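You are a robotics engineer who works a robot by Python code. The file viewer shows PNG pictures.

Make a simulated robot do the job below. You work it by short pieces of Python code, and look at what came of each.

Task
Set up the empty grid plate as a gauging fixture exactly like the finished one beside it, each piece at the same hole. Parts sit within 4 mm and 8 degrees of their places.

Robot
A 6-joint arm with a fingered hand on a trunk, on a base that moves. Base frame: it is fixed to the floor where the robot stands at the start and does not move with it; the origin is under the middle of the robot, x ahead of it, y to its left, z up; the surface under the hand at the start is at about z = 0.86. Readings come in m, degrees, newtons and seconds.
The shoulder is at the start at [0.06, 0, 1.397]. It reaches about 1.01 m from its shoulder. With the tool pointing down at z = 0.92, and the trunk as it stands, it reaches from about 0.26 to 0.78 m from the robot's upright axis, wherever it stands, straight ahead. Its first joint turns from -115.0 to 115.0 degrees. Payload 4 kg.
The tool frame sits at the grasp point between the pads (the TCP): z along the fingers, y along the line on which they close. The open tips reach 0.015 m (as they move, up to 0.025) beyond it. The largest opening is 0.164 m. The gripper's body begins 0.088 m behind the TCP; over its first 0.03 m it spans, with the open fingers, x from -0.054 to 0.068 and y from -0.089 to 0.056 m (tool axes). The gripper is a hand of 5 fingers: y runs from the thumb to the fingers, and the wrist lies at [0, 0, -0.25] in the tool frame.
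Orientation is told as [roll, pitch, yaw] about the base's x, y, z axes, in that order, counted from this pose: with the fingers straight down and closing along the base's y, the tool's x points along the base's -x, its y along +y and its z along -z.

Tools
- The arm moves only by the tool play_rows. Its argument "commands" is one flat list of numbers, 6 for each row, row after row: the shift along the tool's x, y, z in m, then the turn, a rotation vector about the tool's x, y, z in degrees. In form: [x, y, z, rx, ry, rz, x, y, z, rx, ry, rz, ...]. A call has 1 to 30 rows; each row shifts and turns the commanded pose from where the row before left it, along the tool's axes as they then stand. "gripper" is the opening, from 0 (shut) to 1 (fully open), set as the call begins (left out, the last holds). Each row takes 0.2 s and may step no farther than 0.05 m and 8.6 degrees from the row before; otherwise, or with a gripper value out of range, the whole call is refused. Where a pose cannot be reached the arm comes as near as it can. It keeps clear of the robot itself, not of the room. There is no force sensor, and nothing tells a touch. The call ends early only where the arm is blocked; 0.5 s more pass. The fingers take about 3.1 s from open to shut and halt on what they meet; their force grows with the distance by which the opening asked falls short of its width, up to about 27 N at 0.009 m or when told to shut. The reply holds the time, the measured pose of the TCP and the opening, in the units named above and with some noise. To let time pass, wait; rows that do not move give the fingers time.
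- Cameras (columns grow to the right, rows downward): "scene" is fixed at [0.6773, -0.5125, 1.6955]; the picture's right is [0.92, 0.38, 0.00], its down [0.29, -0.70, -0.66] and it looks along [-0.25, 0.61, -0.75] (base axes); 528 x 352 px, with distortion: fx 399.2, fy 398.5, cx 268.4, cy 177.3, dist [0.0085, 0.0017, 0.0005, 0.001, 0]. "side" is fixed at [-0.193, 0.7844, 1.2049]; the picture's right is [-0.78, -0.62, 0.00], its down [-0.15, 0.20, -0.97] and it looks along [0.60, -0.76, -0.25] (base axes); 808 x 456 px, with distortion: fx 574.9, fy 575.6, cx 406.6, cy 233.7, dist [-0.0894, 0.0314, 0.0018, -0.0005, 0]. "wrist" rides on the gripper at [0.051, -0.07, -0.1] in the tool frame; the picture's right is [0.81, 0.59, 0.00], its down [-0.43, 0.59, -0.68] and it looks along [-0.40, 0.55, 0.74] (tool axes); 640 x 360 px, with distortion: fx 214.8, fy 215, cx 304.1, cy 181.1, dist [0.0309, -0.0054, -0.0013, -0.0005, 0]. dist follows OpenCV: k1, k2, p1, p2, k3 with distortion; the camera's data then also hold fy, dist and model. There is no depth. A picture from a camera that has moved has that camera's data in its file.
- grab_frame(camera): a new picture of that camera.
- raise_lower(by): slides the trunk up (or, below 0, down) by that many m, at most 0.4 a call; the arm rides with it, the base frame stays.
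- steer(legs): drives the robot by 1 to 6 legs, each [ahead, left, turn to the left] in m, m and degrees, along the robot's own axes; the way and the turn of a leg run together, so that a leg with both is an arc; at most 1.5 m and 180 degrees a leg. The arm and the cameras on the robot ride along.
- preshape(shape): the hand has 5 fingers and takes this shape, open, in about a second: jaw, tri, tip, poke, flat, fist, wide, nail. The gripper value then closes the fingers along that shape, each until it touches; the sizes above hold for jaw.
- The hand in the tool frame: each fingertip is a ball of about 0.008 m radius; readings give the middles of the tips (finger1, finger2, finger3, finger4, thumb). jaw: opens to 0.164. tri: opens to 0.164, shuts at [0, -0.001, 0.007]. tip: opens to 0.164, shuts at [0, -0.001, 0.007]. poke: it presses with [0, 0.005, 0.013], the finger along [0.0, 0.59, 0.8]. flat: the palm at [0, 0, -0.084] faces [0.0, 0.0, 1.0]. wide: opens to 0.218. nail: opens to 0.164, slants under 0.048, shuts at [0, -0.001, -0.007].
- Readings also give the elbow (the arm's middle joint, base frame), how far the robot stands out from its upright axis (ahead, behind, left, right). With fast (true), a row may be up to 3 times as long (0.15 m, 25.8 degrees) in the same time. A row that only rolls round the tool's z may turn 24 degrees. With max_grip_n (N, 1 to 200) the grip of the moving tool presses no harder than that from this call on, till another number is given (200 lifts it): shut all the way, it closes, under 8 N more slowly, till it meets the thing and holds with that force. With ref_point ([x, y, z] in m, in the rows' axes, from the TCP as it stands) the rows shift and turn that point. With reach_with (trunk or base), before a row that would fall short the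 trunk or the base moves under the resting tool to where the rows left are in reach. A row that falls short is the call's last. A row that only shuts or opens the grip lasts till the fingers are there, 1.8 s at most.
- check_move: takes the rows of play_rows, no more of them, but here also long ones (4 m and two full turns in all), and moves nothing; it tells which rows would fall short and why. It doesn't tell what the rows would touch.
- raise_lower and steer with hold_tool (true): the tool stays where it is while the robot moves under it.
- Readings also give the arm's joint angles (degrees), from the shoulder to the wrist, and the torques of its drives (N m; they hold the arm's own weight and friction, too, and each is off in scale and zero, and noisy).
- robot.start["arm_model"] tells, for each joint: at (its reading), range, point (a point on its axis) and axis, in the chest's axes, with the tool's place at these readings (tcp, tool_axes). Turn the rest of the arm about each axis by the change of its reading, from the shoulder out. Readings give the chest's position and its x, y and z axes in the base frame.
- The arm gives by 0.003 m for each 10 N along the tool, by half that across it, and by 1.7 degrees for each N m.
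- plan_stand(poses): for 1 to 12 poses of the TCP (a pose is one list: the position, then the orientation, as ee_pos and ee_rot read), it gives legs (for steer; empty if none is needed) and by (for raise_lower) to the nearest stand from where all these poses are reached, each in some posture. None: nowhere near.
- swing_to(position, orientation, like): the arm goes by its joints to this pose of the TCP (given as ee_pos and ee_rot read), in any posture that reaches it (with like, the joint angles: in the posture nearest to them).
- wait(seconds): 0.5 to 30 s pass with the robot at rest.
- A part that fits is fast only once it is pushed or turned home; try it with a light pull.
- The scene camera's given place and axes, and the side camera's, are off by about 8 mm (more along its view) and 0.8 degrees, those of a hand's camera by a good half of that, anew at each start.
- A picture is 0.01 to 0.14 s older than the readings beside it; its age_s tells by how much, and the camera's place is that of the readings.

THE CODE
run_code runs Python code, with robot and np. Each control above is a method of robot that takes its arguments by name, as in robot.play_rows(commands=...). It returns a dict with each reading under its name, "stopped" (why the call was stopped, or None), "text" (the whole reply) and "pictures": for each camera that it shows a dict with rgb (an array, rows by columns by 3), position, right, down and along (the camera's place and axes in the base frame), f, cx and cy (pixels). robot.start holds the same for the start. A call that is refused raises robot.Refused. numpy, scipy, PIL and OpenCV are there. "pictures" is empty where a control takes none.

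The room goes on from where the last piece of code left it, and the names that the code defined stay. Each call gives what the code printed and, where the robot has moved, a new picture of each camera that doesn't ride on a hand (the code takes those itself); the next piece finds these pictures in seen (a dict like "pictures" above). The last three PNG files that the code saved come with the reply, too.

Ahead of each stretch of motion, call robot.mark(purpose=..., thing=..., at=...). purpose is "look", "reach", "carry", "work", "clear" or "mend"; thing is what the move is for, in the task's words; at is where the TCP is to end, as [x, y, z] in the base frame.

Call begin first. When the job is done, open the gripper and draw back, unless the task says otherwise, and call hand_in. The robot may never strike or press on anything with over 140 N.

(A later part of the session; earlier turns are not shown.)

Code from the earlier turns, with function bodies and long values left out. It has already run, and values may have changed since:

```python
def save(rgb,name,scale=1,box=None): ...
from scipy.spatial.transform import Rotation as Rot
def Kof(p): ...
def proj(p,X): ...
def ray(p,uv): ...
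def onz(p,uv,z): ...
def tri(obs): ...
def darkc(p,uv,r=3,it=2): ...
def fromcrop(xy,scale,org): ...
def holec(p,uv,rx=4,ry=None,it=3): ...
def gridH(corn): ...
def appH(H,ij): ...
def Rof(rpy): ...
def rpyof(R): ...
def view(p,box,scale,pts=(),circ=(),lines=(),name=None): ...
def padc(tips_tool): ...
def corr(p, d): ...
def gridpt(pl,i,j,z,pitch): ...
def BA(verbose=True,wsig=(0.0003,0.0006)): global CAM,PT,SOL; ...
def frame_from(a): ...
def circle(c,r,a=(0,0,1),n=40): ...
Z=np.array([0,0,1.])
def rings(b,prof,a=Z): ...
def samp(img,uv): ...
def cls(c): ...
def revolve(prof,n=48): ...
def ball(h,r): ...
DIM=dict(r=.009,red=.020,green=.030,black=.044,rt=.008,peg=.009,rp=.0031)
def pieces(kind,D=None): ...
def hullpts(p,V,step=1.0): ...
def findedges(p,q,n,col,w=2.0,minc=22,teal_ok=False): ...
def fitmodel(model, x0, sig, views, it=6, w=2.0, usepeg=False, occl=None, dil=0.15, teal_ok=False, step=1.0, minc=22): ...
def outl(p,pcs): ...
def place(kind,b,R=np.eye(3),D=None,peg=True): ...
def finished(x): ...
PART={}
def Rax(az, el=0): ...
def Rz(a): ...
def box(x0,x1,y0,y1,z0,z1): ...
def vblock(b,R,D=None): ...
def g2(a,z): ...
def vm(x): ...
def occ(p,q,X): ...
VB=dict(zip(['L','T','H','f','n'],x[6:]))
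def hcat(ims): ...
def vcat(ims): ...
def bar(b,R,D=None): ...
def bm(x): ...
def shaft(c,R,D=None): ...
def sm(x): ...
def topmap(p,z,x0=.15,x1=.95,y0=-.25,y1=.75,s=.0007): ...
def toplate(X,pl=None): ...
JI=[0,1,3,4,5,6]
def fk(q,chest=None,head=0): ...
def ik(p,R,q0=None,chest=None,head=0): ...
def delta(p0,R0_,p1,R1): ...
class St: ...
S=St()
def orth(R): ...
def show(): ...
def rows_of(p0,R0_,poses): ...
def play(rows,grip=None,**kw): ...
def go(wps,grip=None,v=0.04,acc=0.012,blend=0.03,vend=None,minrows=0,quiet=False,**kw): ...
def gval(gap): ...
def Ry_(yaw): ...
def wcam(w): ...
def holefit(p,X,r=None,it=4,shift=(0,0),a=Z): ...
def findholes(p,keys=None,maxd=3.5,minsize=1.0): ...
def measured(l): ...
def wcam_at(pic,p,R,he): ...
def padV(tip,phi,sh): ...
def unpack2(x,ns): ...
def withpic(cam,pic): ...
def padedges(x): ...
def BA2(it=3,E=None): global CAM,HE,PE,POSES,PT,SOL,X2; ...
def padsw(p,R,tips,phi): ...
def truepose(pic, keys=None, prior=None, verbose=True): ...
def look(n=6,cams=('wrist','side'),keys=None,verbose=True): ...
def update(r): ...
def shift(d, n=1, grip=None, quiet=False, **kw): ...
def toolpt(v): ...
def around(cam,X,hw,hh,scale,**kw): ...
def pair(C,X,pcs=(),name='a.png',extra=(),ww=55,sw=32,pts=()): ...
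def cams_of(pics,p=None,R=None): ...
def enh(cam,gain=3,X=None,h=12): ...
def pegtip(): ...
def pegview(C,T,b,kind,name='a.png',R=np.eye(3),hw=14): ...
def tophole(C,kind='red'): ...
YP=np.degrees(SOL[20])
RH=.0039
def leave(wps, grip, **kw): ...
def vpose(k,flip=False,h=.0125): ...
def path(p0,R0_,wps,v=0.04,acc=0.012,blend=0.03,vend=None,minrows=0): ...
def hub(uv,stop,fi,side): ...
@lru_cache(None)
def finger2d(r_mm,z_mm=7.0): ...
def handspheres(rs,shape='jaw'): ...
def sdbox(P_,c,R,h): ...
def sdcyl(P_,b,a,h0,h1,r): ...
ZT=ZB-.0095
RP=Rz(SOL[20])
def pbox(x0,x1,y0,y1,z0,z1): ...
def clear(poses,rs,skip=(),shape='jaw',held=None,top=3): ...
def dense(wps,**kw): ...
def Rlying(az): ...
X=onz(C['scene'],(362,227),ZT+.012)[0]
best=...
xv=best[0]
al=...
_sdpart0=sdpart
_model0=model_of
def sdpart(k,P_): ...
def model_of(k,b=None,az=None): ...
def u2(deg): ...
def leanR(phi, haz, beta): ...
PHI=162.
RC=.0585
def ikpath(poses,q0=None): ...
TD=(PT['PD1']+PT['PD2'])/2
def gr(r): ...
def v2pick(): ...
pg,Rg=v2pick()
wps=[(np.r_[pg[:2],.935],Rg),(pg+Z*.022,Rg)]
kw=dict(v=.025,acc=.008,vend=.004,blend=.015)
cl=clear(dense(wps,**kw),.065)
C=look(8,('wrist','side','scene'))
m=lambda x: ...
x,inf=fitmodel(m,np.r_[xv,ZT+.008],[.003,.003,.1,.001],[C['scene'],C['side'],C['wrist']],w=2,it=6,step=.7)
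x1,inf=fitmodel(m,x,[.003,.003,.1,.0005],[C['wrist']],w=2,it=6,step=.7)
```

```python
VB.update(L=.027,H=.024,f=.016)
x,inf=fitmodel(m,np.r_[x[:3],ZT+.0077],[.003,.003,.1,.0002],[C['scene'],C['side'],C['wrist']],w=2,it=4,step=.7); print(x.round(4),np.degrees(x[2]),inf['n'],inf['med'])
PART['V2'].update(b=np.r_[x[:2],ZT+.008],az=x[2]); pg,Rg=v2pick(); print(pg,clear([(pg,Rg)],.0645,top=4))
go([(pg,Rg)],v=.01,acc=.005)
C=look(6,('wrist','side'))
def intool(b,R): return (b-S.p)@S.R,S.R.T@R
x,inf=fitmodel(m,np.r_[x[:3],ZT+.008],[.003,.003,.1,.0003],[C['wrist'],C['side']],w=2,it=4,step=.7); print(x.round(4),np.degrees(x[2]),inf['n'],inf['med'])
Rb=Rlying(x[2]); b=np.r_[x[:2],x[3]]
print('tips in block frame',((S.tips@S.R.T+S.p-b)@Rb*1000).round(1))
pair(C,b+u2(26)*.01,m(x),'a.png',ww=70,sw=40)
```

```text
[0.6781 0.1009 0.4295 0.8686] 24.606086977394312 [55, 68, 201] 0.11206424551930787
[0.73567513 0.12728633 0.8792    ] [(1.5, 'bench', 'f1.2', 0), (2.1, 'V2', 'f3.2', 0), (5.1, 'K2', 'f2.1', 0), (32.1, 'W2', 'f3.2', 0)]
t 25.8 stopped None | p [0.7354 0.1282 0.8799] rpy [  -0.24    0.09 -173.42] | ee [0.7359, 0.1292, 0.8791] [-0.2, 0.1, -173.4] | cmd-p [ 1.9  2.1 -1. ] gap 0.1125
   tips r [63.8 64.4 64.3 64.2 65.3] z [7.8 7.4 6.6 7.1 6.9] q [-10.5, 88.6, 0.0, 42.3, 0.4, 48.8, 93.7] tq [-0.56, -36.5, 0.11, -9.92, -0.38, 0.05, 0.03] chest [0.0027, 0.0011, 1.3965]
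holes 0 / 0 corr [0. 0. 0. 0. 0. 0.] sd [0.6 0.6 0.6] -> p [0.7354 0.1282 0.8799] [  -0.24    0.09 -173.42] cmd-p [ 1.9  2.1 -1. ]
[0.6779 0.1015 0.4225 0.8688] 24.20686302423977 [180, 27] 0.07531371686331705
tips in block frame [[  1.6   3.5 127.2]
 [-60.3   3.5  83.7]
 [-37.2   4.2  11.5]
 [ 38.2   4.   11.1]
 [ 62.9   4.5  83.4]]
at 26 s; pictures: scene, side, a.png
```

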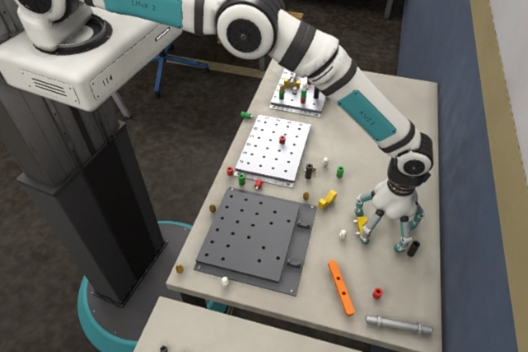

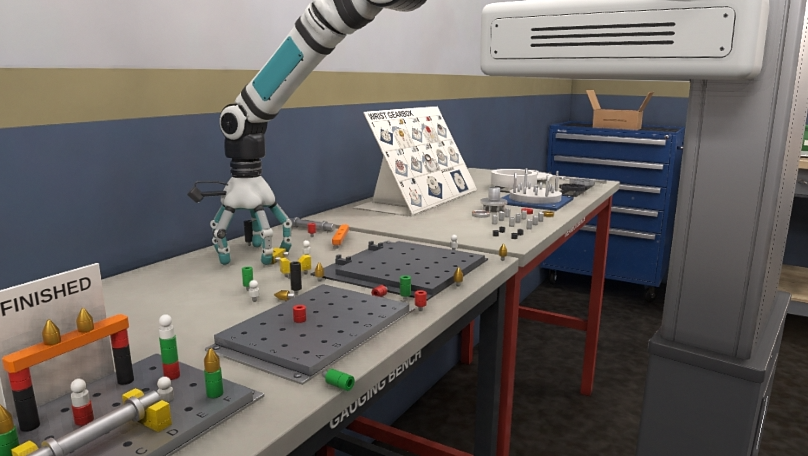

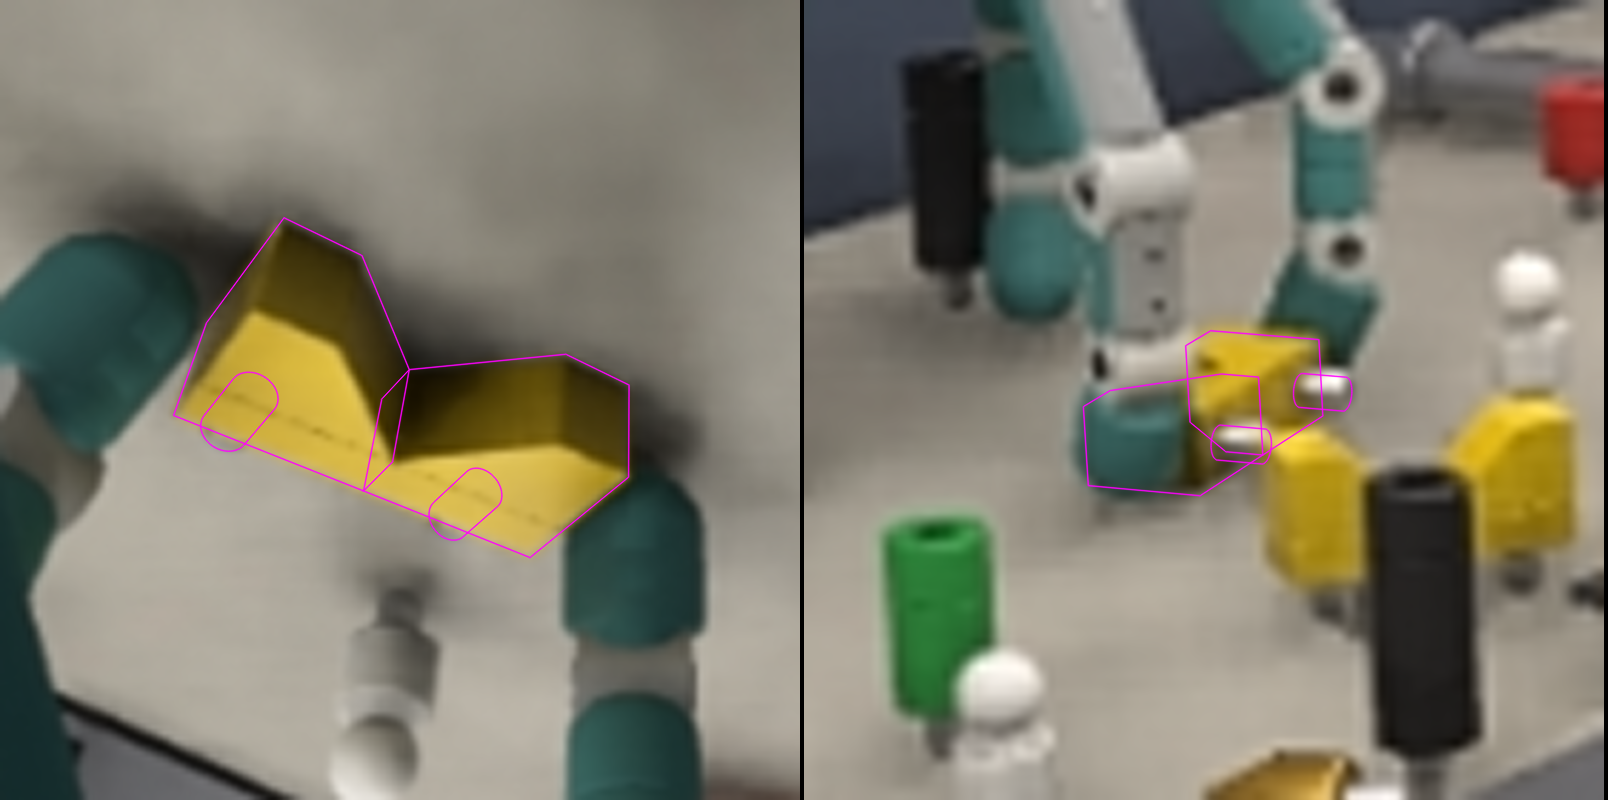

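```python
shift([0,0,-.001],1,grip=gr(.052),max_grip_n=14,quiet=True); play([0.]*12); show()
C=look(6,('wrist','side'))
def fit6(mfun,b,R,views,sig=(.003,.003,.003,.1,.1,.1),**kw):
    f=lambda x:mfun(b+x[:3],Rot.from_rotvec(x[3:]).as_matrix()@R)
    x,inf=fitmodel(f,np.zeros(6),sig,views,**kw); return b+x[:3],Rot.from_rotvec(x[3:]).as_matrix()@R,inf
b1,R1,inf=fit6(vblock,b,Rb,[C['wrist'],C['side']],w=2,it=6,step=.7); print(b1.round(4),np.degrees(Rot.from_matrix(Rb.T@R1).as_rotvec()).round(1),inf['n'],inf['med'])
print('tips in block frame',((S.tips@S.R.T+S.p-b1)@R1*1000).round(1)); print(S.tips)
pair(C,b+u2(26)*.01,vblock(b1,R1),'a.png',ww=70,sw=40)
```

```text
t 27.6 stopped None | p [0.7362 0.1266 0.8783] rpy [  -0.24    0.11 -173.38] | ee [0.7366, 0.1266, 0.8776] [-0.2, 0.1, -173.4] | cmd-p [ 1.   3.6 -0.5] gap 0.0891
   tips r [51.1 52.5 56.3 57.3 51.1] z [5.7 6.3 7.8 7.6 6.9] q [-10.5, 88.8, 0.0, 42.2, 0.4, 48.8, 93.6] tq [0.12, -35.21, -0.37, -10.26, -0.31, 0.03, -0.03] chest [0.0026, 0.0012, 1.3965]
holes 1 / 1 corr [ 0.1 -0.1  0.1 -0.3  0.3  0.3] sd [0.51 0.52 0.43] -> p [0.7363 0.1265 0.8785] [  -0.22    0.09 -173.36] cmd-p [ 1.   3.7 -0.6]
[0.6802 0.1003 0.8678] [-2.1  0.6 -0. ] [150, 29] 0.06826946986700114
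tips in block frame [[  0.8   1.1 113.1]
 [-49.6   1.4  78.3]
 [-32.4   2.   16.2]
 [ 34.    2.5  15.6]
 [ 49.    1.2  77.5]]
[[ 0.0484 -0.0164  0.0057]
 [ 0.031   0.0424  0.0063]
 [-0.0333  0.0454  0.0078]
 [-0.0546 -0.0175  0.0076]
 [-0.0004 -0.0511  0.0069]]
at 28 s; pictures: scene, side, a.png
```

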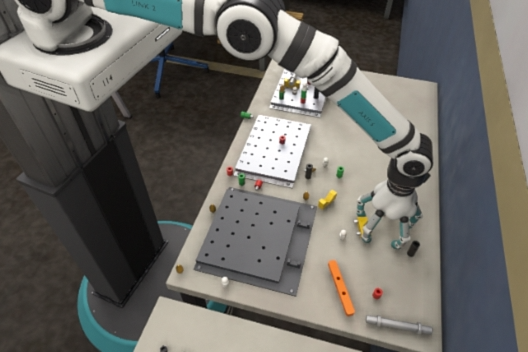

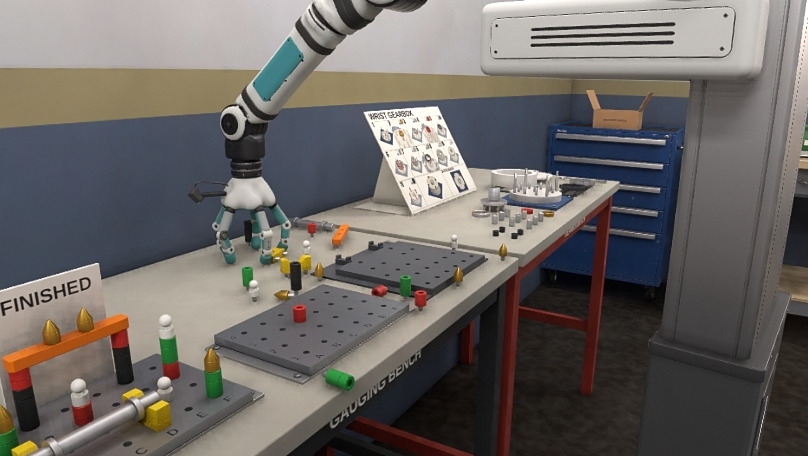

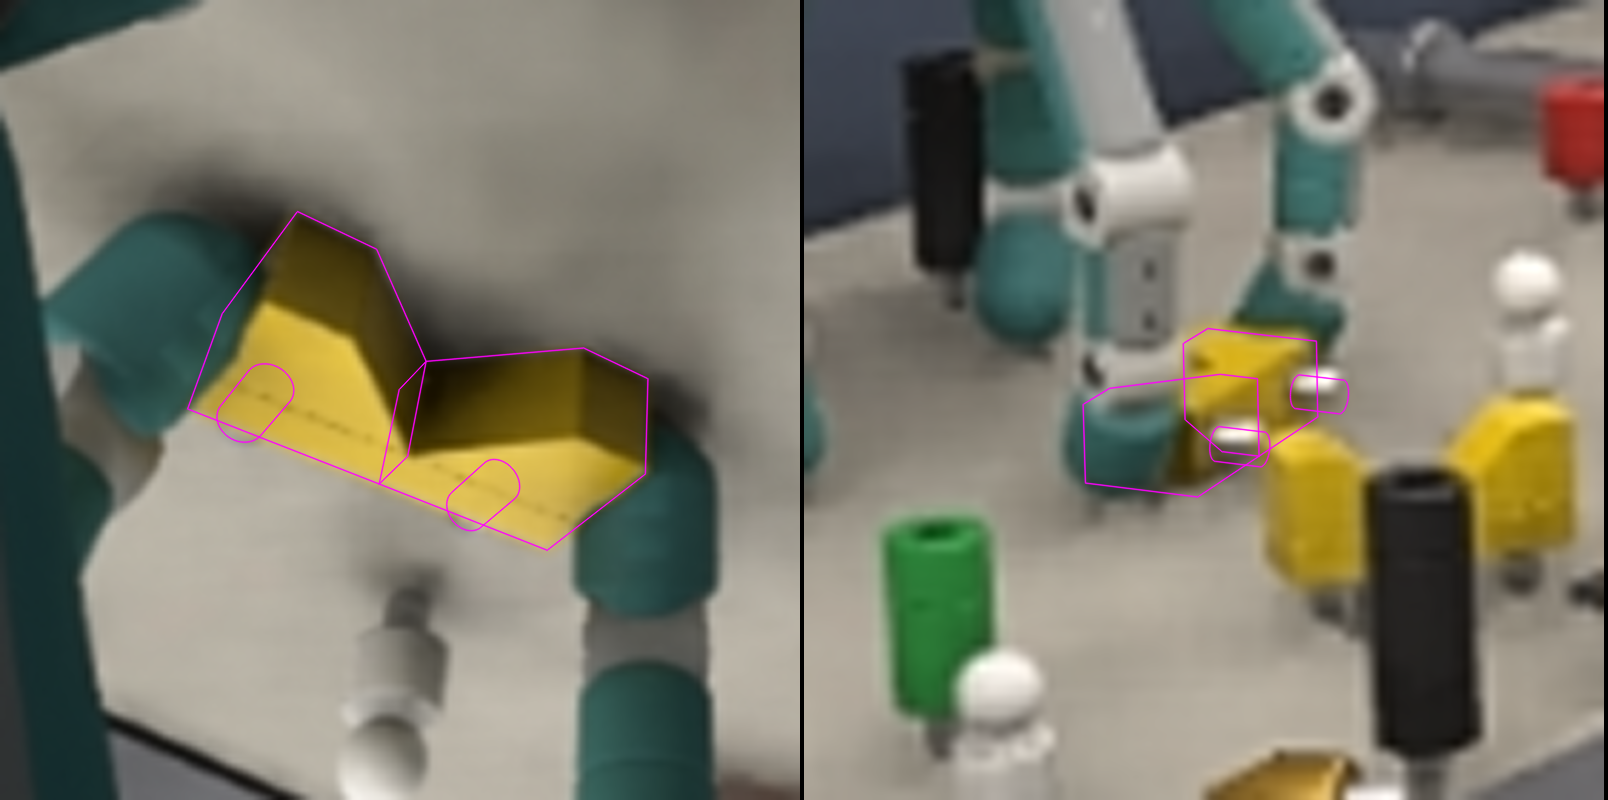

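```python
HB,HR=intool(b1,R1)
robot.mark(purpose='carry',thing='yellow V-block to D1-D2',at=[0.347,0.256,0.942])
go([(S.p+Z*.06,S.R)],v=.02,acc=.006)
C=look(6,('wrist','side','scene'))
b2,R2,inf=fit6(vblock,toolpt(HB),S.R@HR,[C['wrist'],C['side'],C['scene']],w=2,it=6,step=.7)
hb,hr=intool(b2,R2); print((hb-HB)*1000,np.degrees(Rot.from_matrix(HR.T@hr).as_rotvec()).round(1),inf['n'],inf['med'])
print('block z in tool',hr[:,2].round(3),'x',hr[:,0].round(3))
HB,HR=hb,hr
pair(C,b2+R2[:,2]*.01,vblock(b2,R2),'a.png',ww=60,sw=36)
for beta in (84,86,88,90):
    Rp=leanR(PHI,YP-90,beta); pp=TD+Z*.03-Rp@(u2(PHI)*RC*.809+Z*.007)
    print(beta,robot.check_move(commands=rows_of(S.p,S.R,[(pp+Z*.07,Rp),(pp,Rp)]))['text'][:200])
```

```text
t 29.4 stopped None | p [0.7358 0.127  0.9389] rpy [  -0.2     0.18 -173.33] | ee [0.7364, 0.1278, 0.9388] [-0.2, 0.2, -173.3] | cmd-p [ 1.5  3.4 -1.1] gap 0.087
   tips r [51.1 52.5 52.8 53.3 51.1] z [5.7 6.3 7.9 7.1 6.9] q [-10.5, 79.1, 0.0, 51.9, 0.4, 48.7, 93.6] tq [-0.31, -35.75, 0.21, -10.51, -0.33, 0.26, 0.06] chest [0.0026, 0.0012, 1.3964]
holes 5 / 5 corr [ 0.3 -0.2 -0.2  1.1 -0.1  1. ] sd [0.23 0.44 0.4 ] -> p [0.7361 0.1268 0.9387] [  -0.26    0.19 -173.28] cmd-p [ 1.2  3.6 -0.9]
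[ 4.88696994 -2.12176223  0.06256989] [-1.9 -0.3  0.1] [233, 34, 44] 0.08416285276916924
block z in tool [ 0.949 -0.307 -0.067] x [-0.308 -0.952  0.002]
84 every row is in reach
fingertips at the last pose, as now bent (base frame): [[0.346, 0.267, 1.005], [0.395, 0.27, 0.97], [0.38, 0.262, 0.912], [0.315, 0.254, 0.911], [0.298, 0.258, 0.969]]
86 would fall short: row 1, 2 (row 1: joint 5 at its end (1 is at the shoulder); short by 0.011 m and 5.0 degrees; no clear posture reaches the last pose from here; it does with the base 0.071 m ahead an
88 would fall short: row 1, 2 (row 1: joint 5 at its end (1 is at the shoulder); short by 0.022 m and 7.0 degrees; no clear posture reaches the last pose from here; it does with the base 0.071 m ahead an
90 would fall short: row 1, 2 (row 1: joint 5 at its end (1 is at the shoulder); short by 0.032 m and 10.0 degrees; no clear posture reaches the last pose from here; it does with the base 0.141 m ahead a
at 29 s; pictures: scene, side, a.png
```

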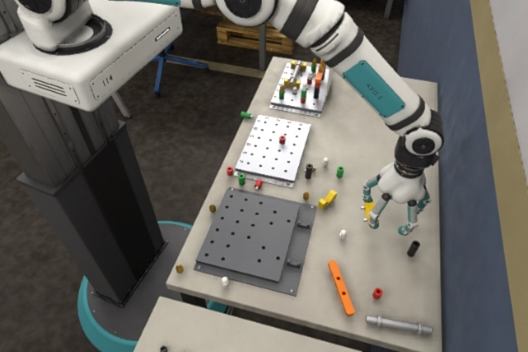

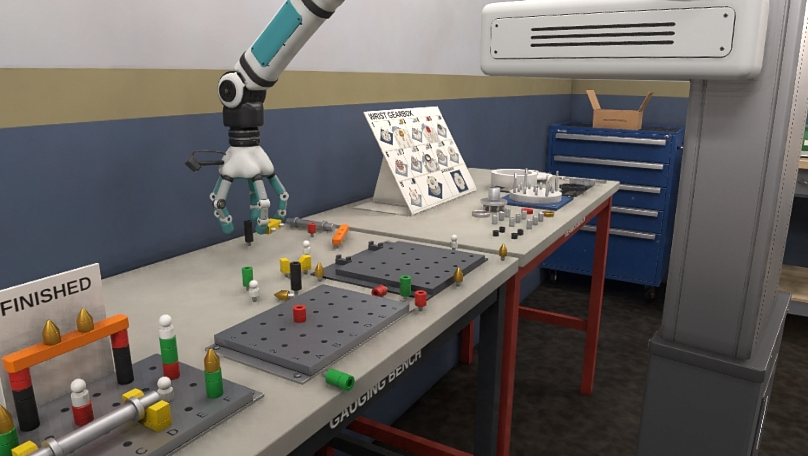

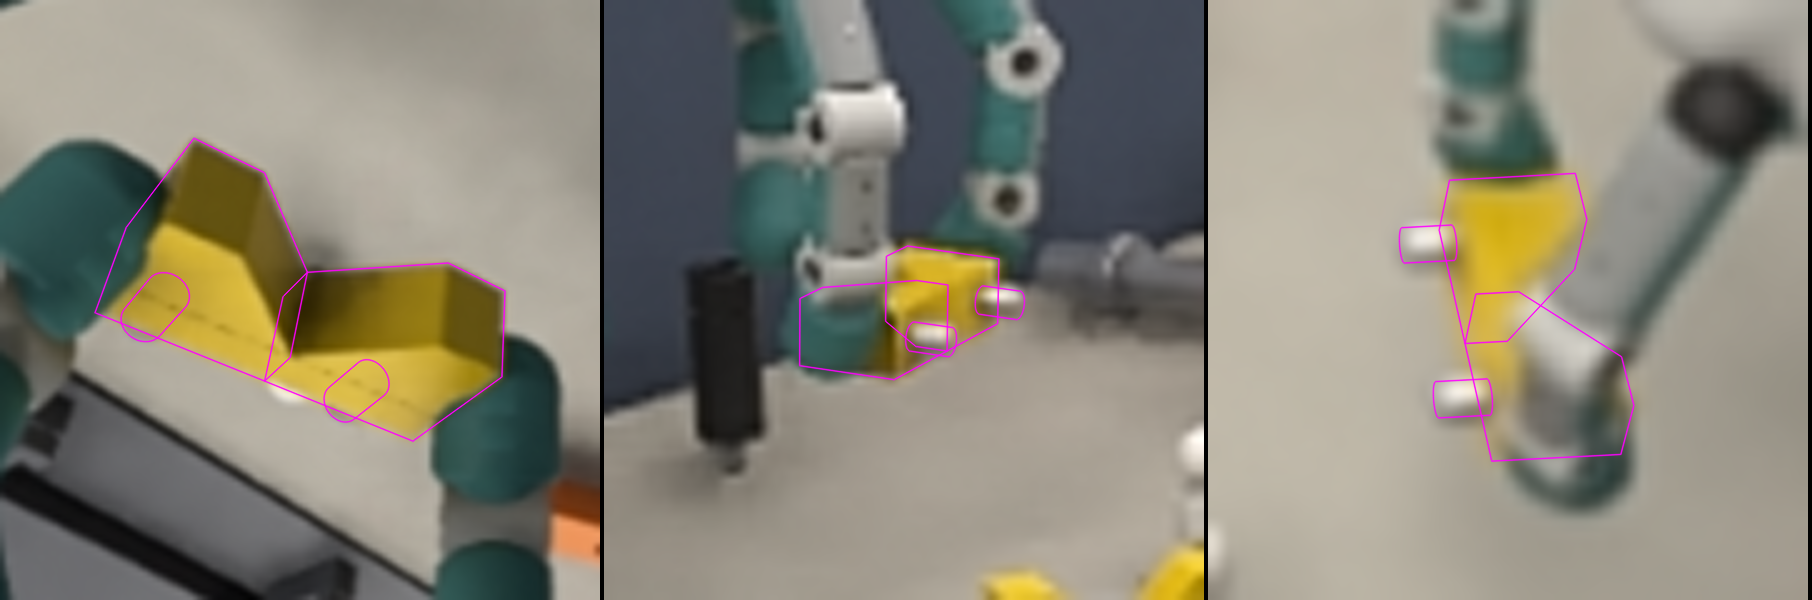

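```python
def heldspheres(kind,hb,hr):
    if kind=='v': q=np.array([[x,0,z] for x in(-.019,-.006,.006,.019) for z in(.008,.016)]+[[s*.018,0,-.006] for s in(1,-1)]); r=[.0095]*8+[.0036]*2
    elif kind=='bar': q=np.array([[x,0,.0065] for x in np.linspace(-.056,.056,12)]+[[s*.054,0,-.006] for s in(1,-1)]); r=[.009]*12+[.0036]*2
    elif kind=='shaft': q=np.array([[0,0,x] for x in np.linspace(-.06,.06,14)]+[[0,0,s*.041] for s in(1,-1)]); r=[.0078]*14+[.011]*2
    else:
        h=DIM.get(kind,.024); zs=np.linspace(.006,h-.006,3); q=np.array([[0,0,z] for z in zs]+[[0,0,-.006]]); r=[.0095]*3+[.0036]
    return q@hr.T+hb,np.array(r)
def pose_for(hb,hr,b,R):
    Rt_=R@hr.T; return b-Rt_@hb,Rt_
def vtarget(beta):
    # hand pose with the block's long axis along the plate's x and the tool leaned by beta
    R=leanR(PHI,YP-90,beta); x=(R@HR)[:,0]; want=u2(YP)*np.sign(x@u2(YP))
    fix=Rot.align_vectors([want],[x])[0].as_matrix(); return fix@R
Rp=vtarget(81.5); Rblk=Rp@HR; print('block up',Rblk[:,2].round(3),'tilt',np.degrees(np.arccos(Rblk[2,2])))
pp=TD+Rblk[:,2]*(.0095+.007)-Rp@HB
Rm=leanR(PHI,YP-90,68)
wps=[(S.p+[-.03,0,.03],S.R),(pp+Z*.065,Rm),(pp+Z*.02,Rp),(pp,Rp)]
kw=dict(v=.03,acc=.008,vend=.004,blend=.03)
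ds=dense(wps,**kw); print(clear(ds,.052,skip=['V2'],held=heldspheres('v',HB,HR),top=5))
ps=path(S.p,S.R,wps,**kw); o=ikpath(ps); print(len(ps)); print(o.round(0))
print(robot.check_move(commands=rows_of(S.p,S.R,ps)[:180])['text'][:300])
```

```text
block up [-0.011  0.08   0.997] tilt 4.661680739020589
[(6.9, 'plate', 'held', 83), (19.6, 'flange', 'held', 83), (19.8, 'G1', 'palm', 83), (22.6, 'bench', 'held', 83), (25.7, 'R3', 'f3.2', 83)]
21
[[-11.  78.  54.   0.  48.  94.   0.]
 [-11.  74.  59.   0.  46.  94.   0.]
 [-11.  69.  67.   2.  42.  92.   0.]
 [-11.  64.  78.   9.  34.  81.   0.]
 [-10.  60.  87.  22.  28.  64.   0.]
 [ -9.  57.  95.  39.  24.  42.   0.]
 [ -9.  55. 102.  58.  24.  17.   0.]
 [ -8.  53. 107.  75.  26.  -5.   0.]
 [ -7.  53. 112.  85.  31. -21.   0.]
 [ -6.  53. 115.  91.  37. -34.   0.]
 [ -5.  54. 118.  94.  42. -44.   0.]
 [ -4.  55. 120.  95.  48. -53.   0.]
 [ -4.  57. 122.  95.  53. -60.   0.]
 [ -3.  59. 123.  94.  58. -67.   0.]
 [ -4.  61. 123.  92.  63. -73.   0.]
 [ -4.  65. 122.  90.  68. -79.   0.]
 [ -3.  72. 118.  88.  73. -82.   0.]
 [ -2.  78. 112.  86.  78. -82.   0.]
 [ -2.  82. 108.  85.  80. -82.   0.]
 [ -2.  84. 106.  85.  80. -82.   0.]
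 [ -2.  84. 106.  85.  80. -82.   0.]]
every row is in reach
fingertips at the last pose, as now bent (base frame): [[0.345, 0.27, 1.0], [0.395, 0.272, 0.965], [0.38, 0.262, 0.908], [0.315, 0.253, 0.907], [0.298, 0.259, 0.964]]
at 29 s; pictures: scene, side
```

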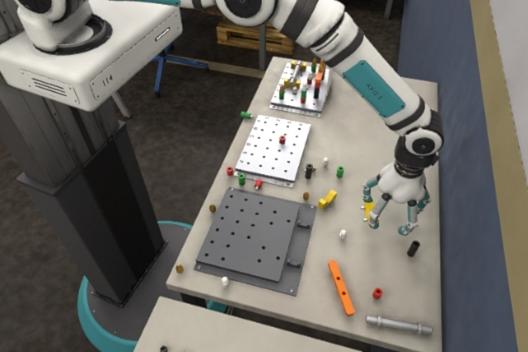

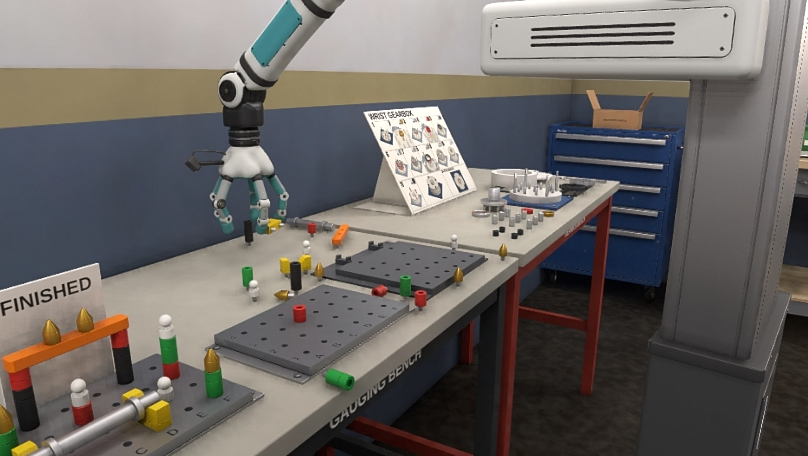

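```python
Rp=vtarget(81.0); Rblk=Rp@HR; pp=TD+Rblk[:,2]*(.0095+.007)-Rp@HB
wps=[(S.p+[-.03,0,.03],S.R),(pp+Z*.065,Rm),(pp+Z*.02,Rp),(pp,Rp)]
go(wps,v=.03,acc=.006,vend=.003,blend=.03,minrows=28)
C=look(8,('wrist','side','scene'))
b2,R2,inf=fit6(vblock,toolpt(HB),S.R@HR,[C['wrist'],C['side'],C['scene']],w=2,it=6,step=.7)
hb,hr=intool(b2,R2); print((hb-HB)*1000,np.degrees(Rot.from_matrix(HR.T@hr).as_rotvec()).round(1),inf['n'],inf['med'],(inf['sd']*1000).round(2))
def vpegs(b,R,half=.018): return np.array([b+R@[s*half,0,-.0095] for s in(1,-1)])
print('up',(R2[:,2]@RP).round(3),'pegs-holes (plate axes)',((np.array(sorted(vpegs(b2,R2),key=lambda a:a[0]))-[PT['PD1'],PT['PD2']])@RP*1000).round(2))
pair(C,b2,vblock(b2,R2),'a.png',ww=60,sw=36,extra=[circle(PT[k],RH) for k in('PD1','PD2')])
save(C['wrist']['rgb'],'b.png',2)
```

```text
t 35.5 stopped None | p [0.3467 0.2575 0.9508] rpy [ -62.08   69.56 -145.42] | ee [0.3474, 0.2583, 0.9492] [-62.2, 69.6, -145.5] | cmd-p [ 2.1  2.1 -0. ] gap 0.0869
   tips r [51.1 52.5 52.3 53.2 51.1] z [5.7 6.3 6.  6.8 6.9] q [-2.3, 83.7, 0.0, 106.6, 85.8, 79.8, -82.2] tq [0.83, -24.95, -0.23, 1.17, -0.61, 1.91, 0.04] chest [0.0029, 0.0014, 1.3966]
holes 14 / 14 corr [ 0.9 -0.1  0.6  1.1 -2.8 -2.6] sd [0.12 0.1  0.15] -> p [0.3476 0.2574 0.9515] [ -61.98   69.73 -145.47] cmd-p [ 1.1  2.2 -0.7]
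[-0.52020928 -0.10062724 -0.40462996] [-0.3  0.4 -0.1] [227, 99, 0] 0.10642123167771006 [0.06 0.06 0.05 5.66 2.46 1.82]
up [-0.005  0.091  0.996] pegs-holes (plate axes) [[0.65 2.73 7.02]
 [0.68 2.55 7.2 ]]
at 36 s; pictures: scene, side, a.png, b.png
```

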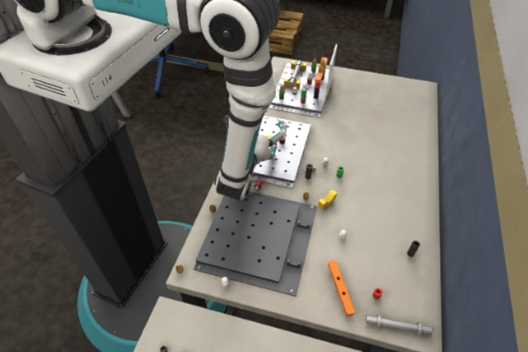

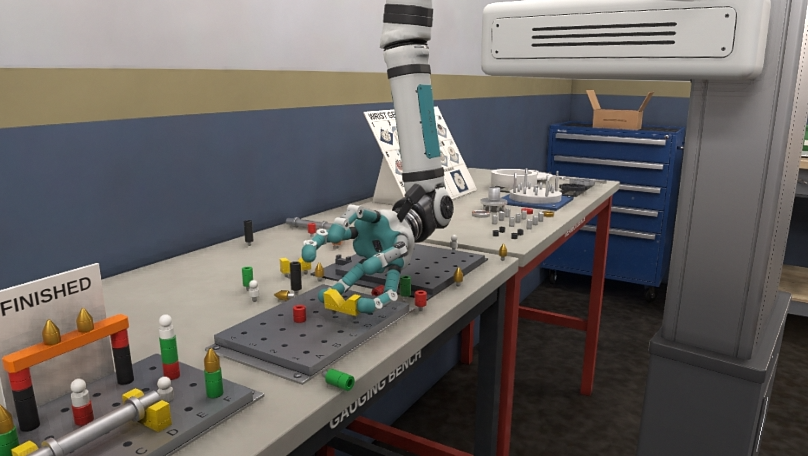

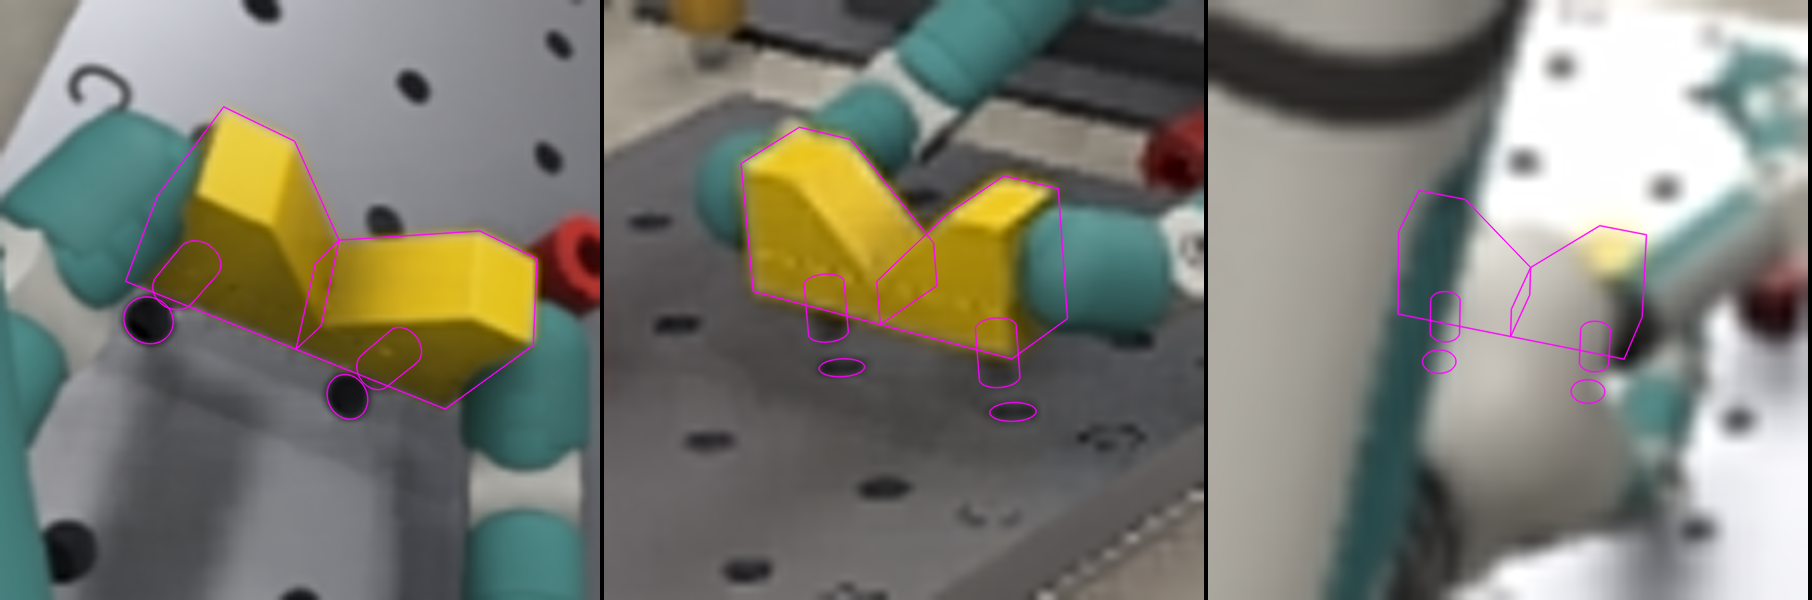

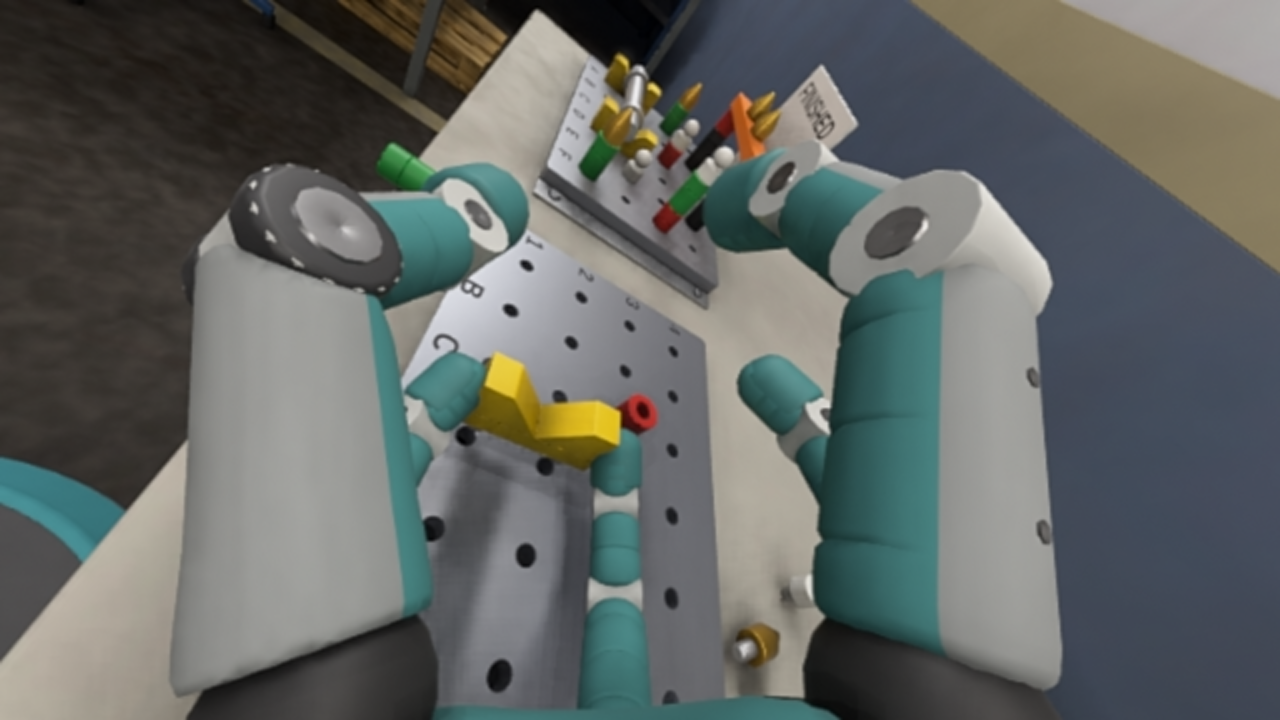

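```python
HB,HR=hb,hr
d=TD+R2[:,2]*.0012-vpegs(b2,R2).mean(0); shift(d,2)
def vcheck(C,keys,half=.018,mfun=vblock,name='a.png',holes=None,sig=(.0015,.0015,.0015,.04,.04,.04),ww=60,sw=30):
    global HB,HR
    b2,R2,inf=fit6(mfun,toolpt(HB),S.R@HR,list(C.values()),sig=sig,w=2,it=5,step=.7)
    hb,hr=intool(b2,R2); print('in-hand change',((hb-HB)*1000).round(2),np.degrees(Rot.from_matrix(HR.T@hr).as_rotvec()).round(1),inf['n'],round(inf['med'],2)); HB,HR=hb,hr
    H=np.array([PT[k] for k in keys]) if holes is None else np.array(holes); pg_=vpegs(b2,R2,half)
    if np.linalg.norm(pg_[0]-H[0])>np.linalg.norm(pg_[1]-H[0]): pg_=pg_[::-1]
    print('up',(R2[:,2]@RP).round(3),'pegs-holes (plate axes)',((pg_-H)@RP*1000).round(2).tolist())
    pair(C,b2,mfun(b2,R2),name,ww=ww,sw=sw,extra=[circle(h,RH) for h in H]); return b2,R2,pg_-H
C=look(6); b2,R2,err=vcheck(C,['PD1','PD2'])
```

```text
t 36.5 stopped None | p [0.3471 0.254  0.9442] rpy [ -62.27   69.42 -145.6 ] | ee [0.3469, 0.254, 0.9442] [-62.3, 69.5, -145.6] | cmd-p [1.4 3.1 0.7] gap 0.0868
   tips r [51.1 52.5 52.4 53.2 51.1] z [5.7 6.3 7.  6.8 6.9] q [-1.6, 84.7, 0.0, 105.6, 85.2, 79.7, -82.2] tq [-0.3, -25.0, -0.54, 0.81, -0.49, 1.88, 0.1] chest [0.003, 0.0012, 1.3966]
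holes 14 / 14 corr [ 0.4  0.1  1.   1.5 -4.7 -2.7] sd [0.11 0.08 0.14] -> p [0.3475 0.2541 0.9452] [ -62.03   69.69 -145.54] cmd-p [ 1.   3.  -0.3]
in-hand change [ 0.01  0.19 -0.06] [ 1.1 -0.4  0.1] [224, 97] 0.06
up [0.003 0.11  0.994] pegs-holes (plate axes) [[0.11, -0.85, 0.84], [0.14, -1.01, 0.73]]
at 36 s; pictures: scene, side, a.png
```

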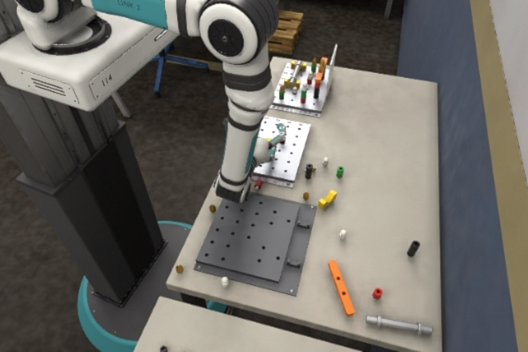

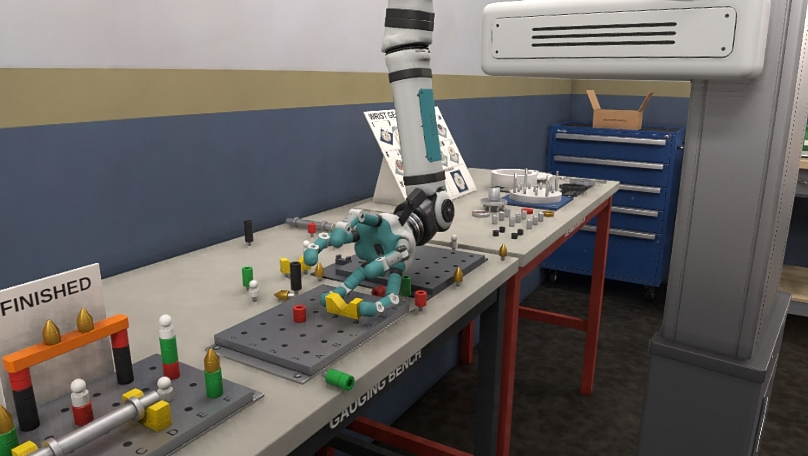

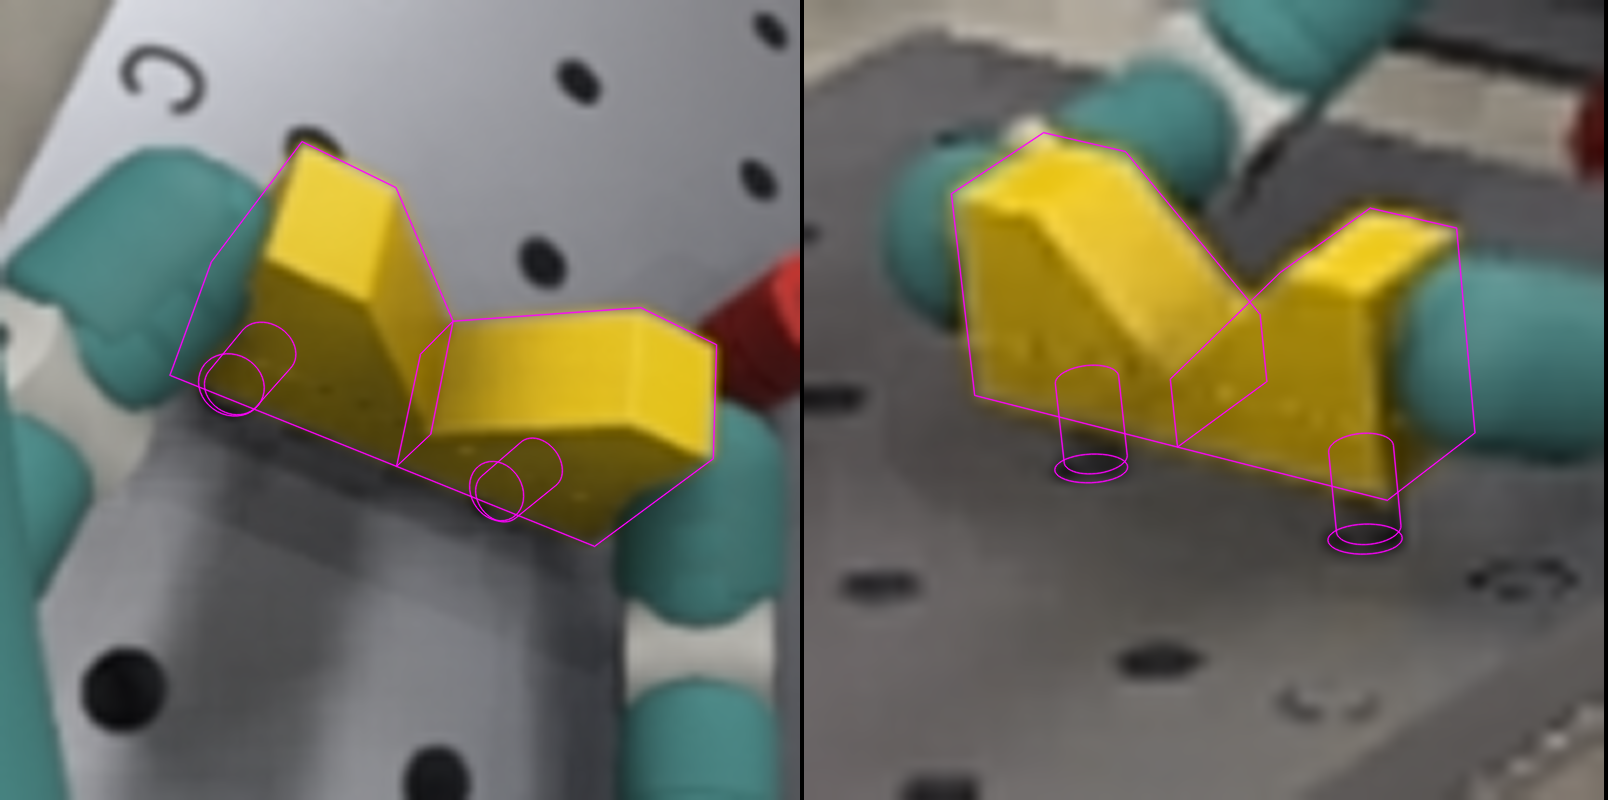

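```python
def shifts(ds,grip=None,quiet=False,**kw):
    rows=[]
    for d in ds: rows+=[float(a) for a in S.R.T@np.asarray(d,float)]+[0.,0.,0.]
    r=play(rows,grip,**kw)
    if not quiet: show()
    return r
robot.mark(purpose='work',thing='seat the V-block in D1-D2',at=[float(a) for a in S.p-[0,0,.010]])
shifts([RP@[-.0001,.0009,0],RP@[0,0,-.002],RP@[0,-.0002,-.003],RP@[0,-.0003,-.003]])
C=look(6); b2,R2,err=vcheck(C,['PD1','PD2'])
```

```text
t 37.8 stopped None | p [0.3463 0.2549 0.9375] rpy [ -62.04   69.65 -145.31] | ee [0.3467, 0.2556, 0.9372] [-61.9, 69.7, -145.1] | cmd-p [ 2.   2.5 -0.6] gap 0.0866
   tips r [51.1 52.5 52.4 51.7 51.1] z [5.7 6.3 7.  7.4 6.9] q [-1.8, 85.9, 0.0, 104.5, 85.4, 79.6, -82.6] tq [-1.01, -22.8, -0.1, 2.41, -0.89, 1.54, 0.16] chest [0.0033, 0.0012, 1.3966]
holes 16 / 16 corr [ 0.5 -0.3 -0.1  0.9 -3.9 -3. ] sd [0.1  0.07 0.11] -> p [0.3468 0.2546 0.9374] [ -61.8    69.86 -145.25] cmd-p [ 1.5  2.8 -0.5]
in-hand change [ 0.35  0.01 -0.6 ] [ 2.1 -0.1 -0.2] [222, 100] 0.12
up [0.002 0.146 0.989] pegs-holes (plate axes) [[-0.21, -0.99, -6.5], [-0.18, -1.26, -6.53]]
at 38 s; pictures: scene, side, a.png
```

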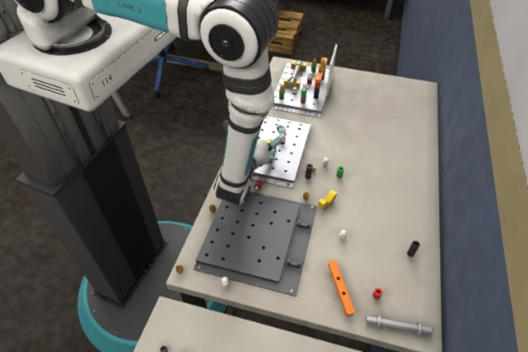

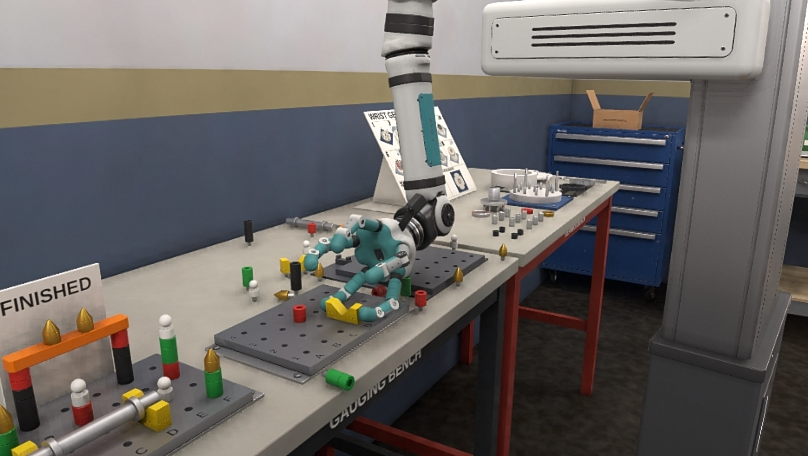

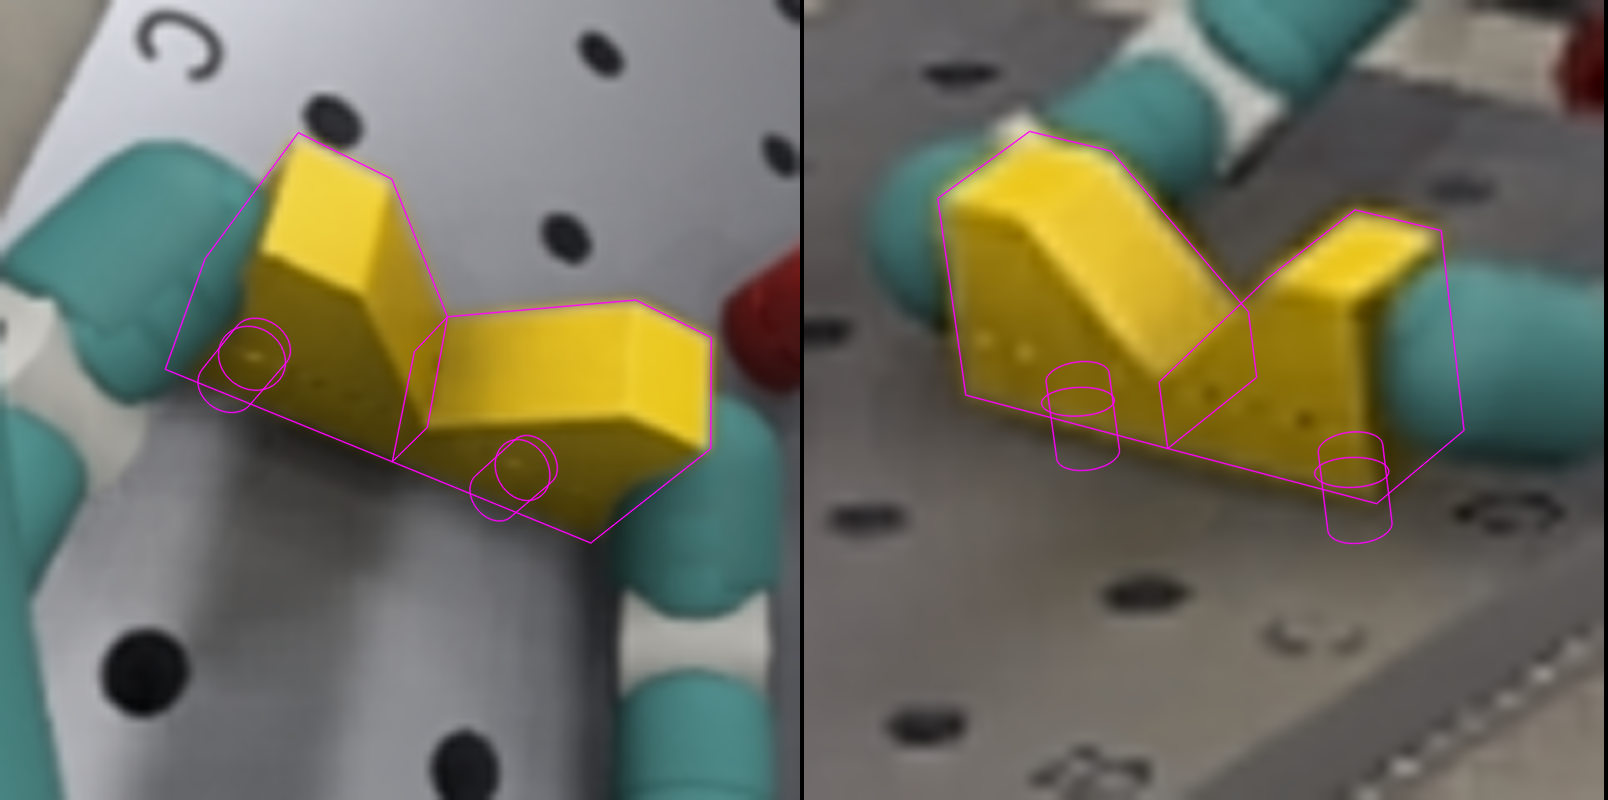

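```python
for r_ in(.0525,.058,.0615): print(r_,clear([(S.p,S.R)],r_,skip=['V2']))
shifts([RP@[0,-.0012,-.0003],RP@[0,-.0012,-.0003]])
C=look(6); b2,R2,err=vcheck(C,['PD1','PD2'])
print(clear([(S.p,S.R)],.0615,skip=['V2']))
```

```text
0.0525 [(-0.9, 'plate', 'f4.2', 0), (11.9, 'flange', 'f4.2', 0), (13.1, 'G1', 'palm', 0)]
0.058 [(-4.1, 'plate', 'f4.2', 0), (8.6, 'flange', 'f4.2', 0), (11.6, 'bench', 'f4.2', 0)]
0.0615 [(-6.1, 'plate', 'f4.2', 0), (6.7, 'flange', 'f4.2', 0), (9.7, 'bench', 'f4.2', 0)]
t 38.7 stopped None | p [0.3462 0.2529 0.9358] rpy [ -62.45   69.77 -145.76] | ee [0.3459, 0.2528, 0.9348] [-62.3, 69.8, -145.6] | cmd-p [2.5 2.2 0.5] gap 0.0865
   tips r [51.1 52.5 52.4 51.7 51.1] z [5.7 6.3 7.  7.4 6.9] q [-1.3, 86.3, 0.0, 104.1, 84.9, 79.7, -82.5] tq [0.64, -23.05, 0.22, 1.55, -0.69, 1.47, 0.12] chest [0.0031, 0.0015, 1.3966]
holes 16 / 16 corr [ 0.8 -0.2  0.1  0.5 -2.8 -1.3] sd [0.09 0.07 0.11] -> p [0.3469 0.2527 0.9359] [ -62.26   69.92 -145.65] cmd-p [1.7 2.4 0.3]
in-hand change [ 0.45 -0.16  1.35] [-5.5  0.2  0.3] [169, 102] 0.09
up [-0.002  0.048  0.999] pegs-holes (plate axes) [[-0.34, -0.55, -7.84], [-0.31, -0.57, -7.77]]
[(-7.6, 'plate', 'f4.2', 0), (5.2, 'flange', 'f4.2', 0), (8.2, 'bench', 'f4.2', 0)]
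at 39 s; pictures: scene, side, a.png
```

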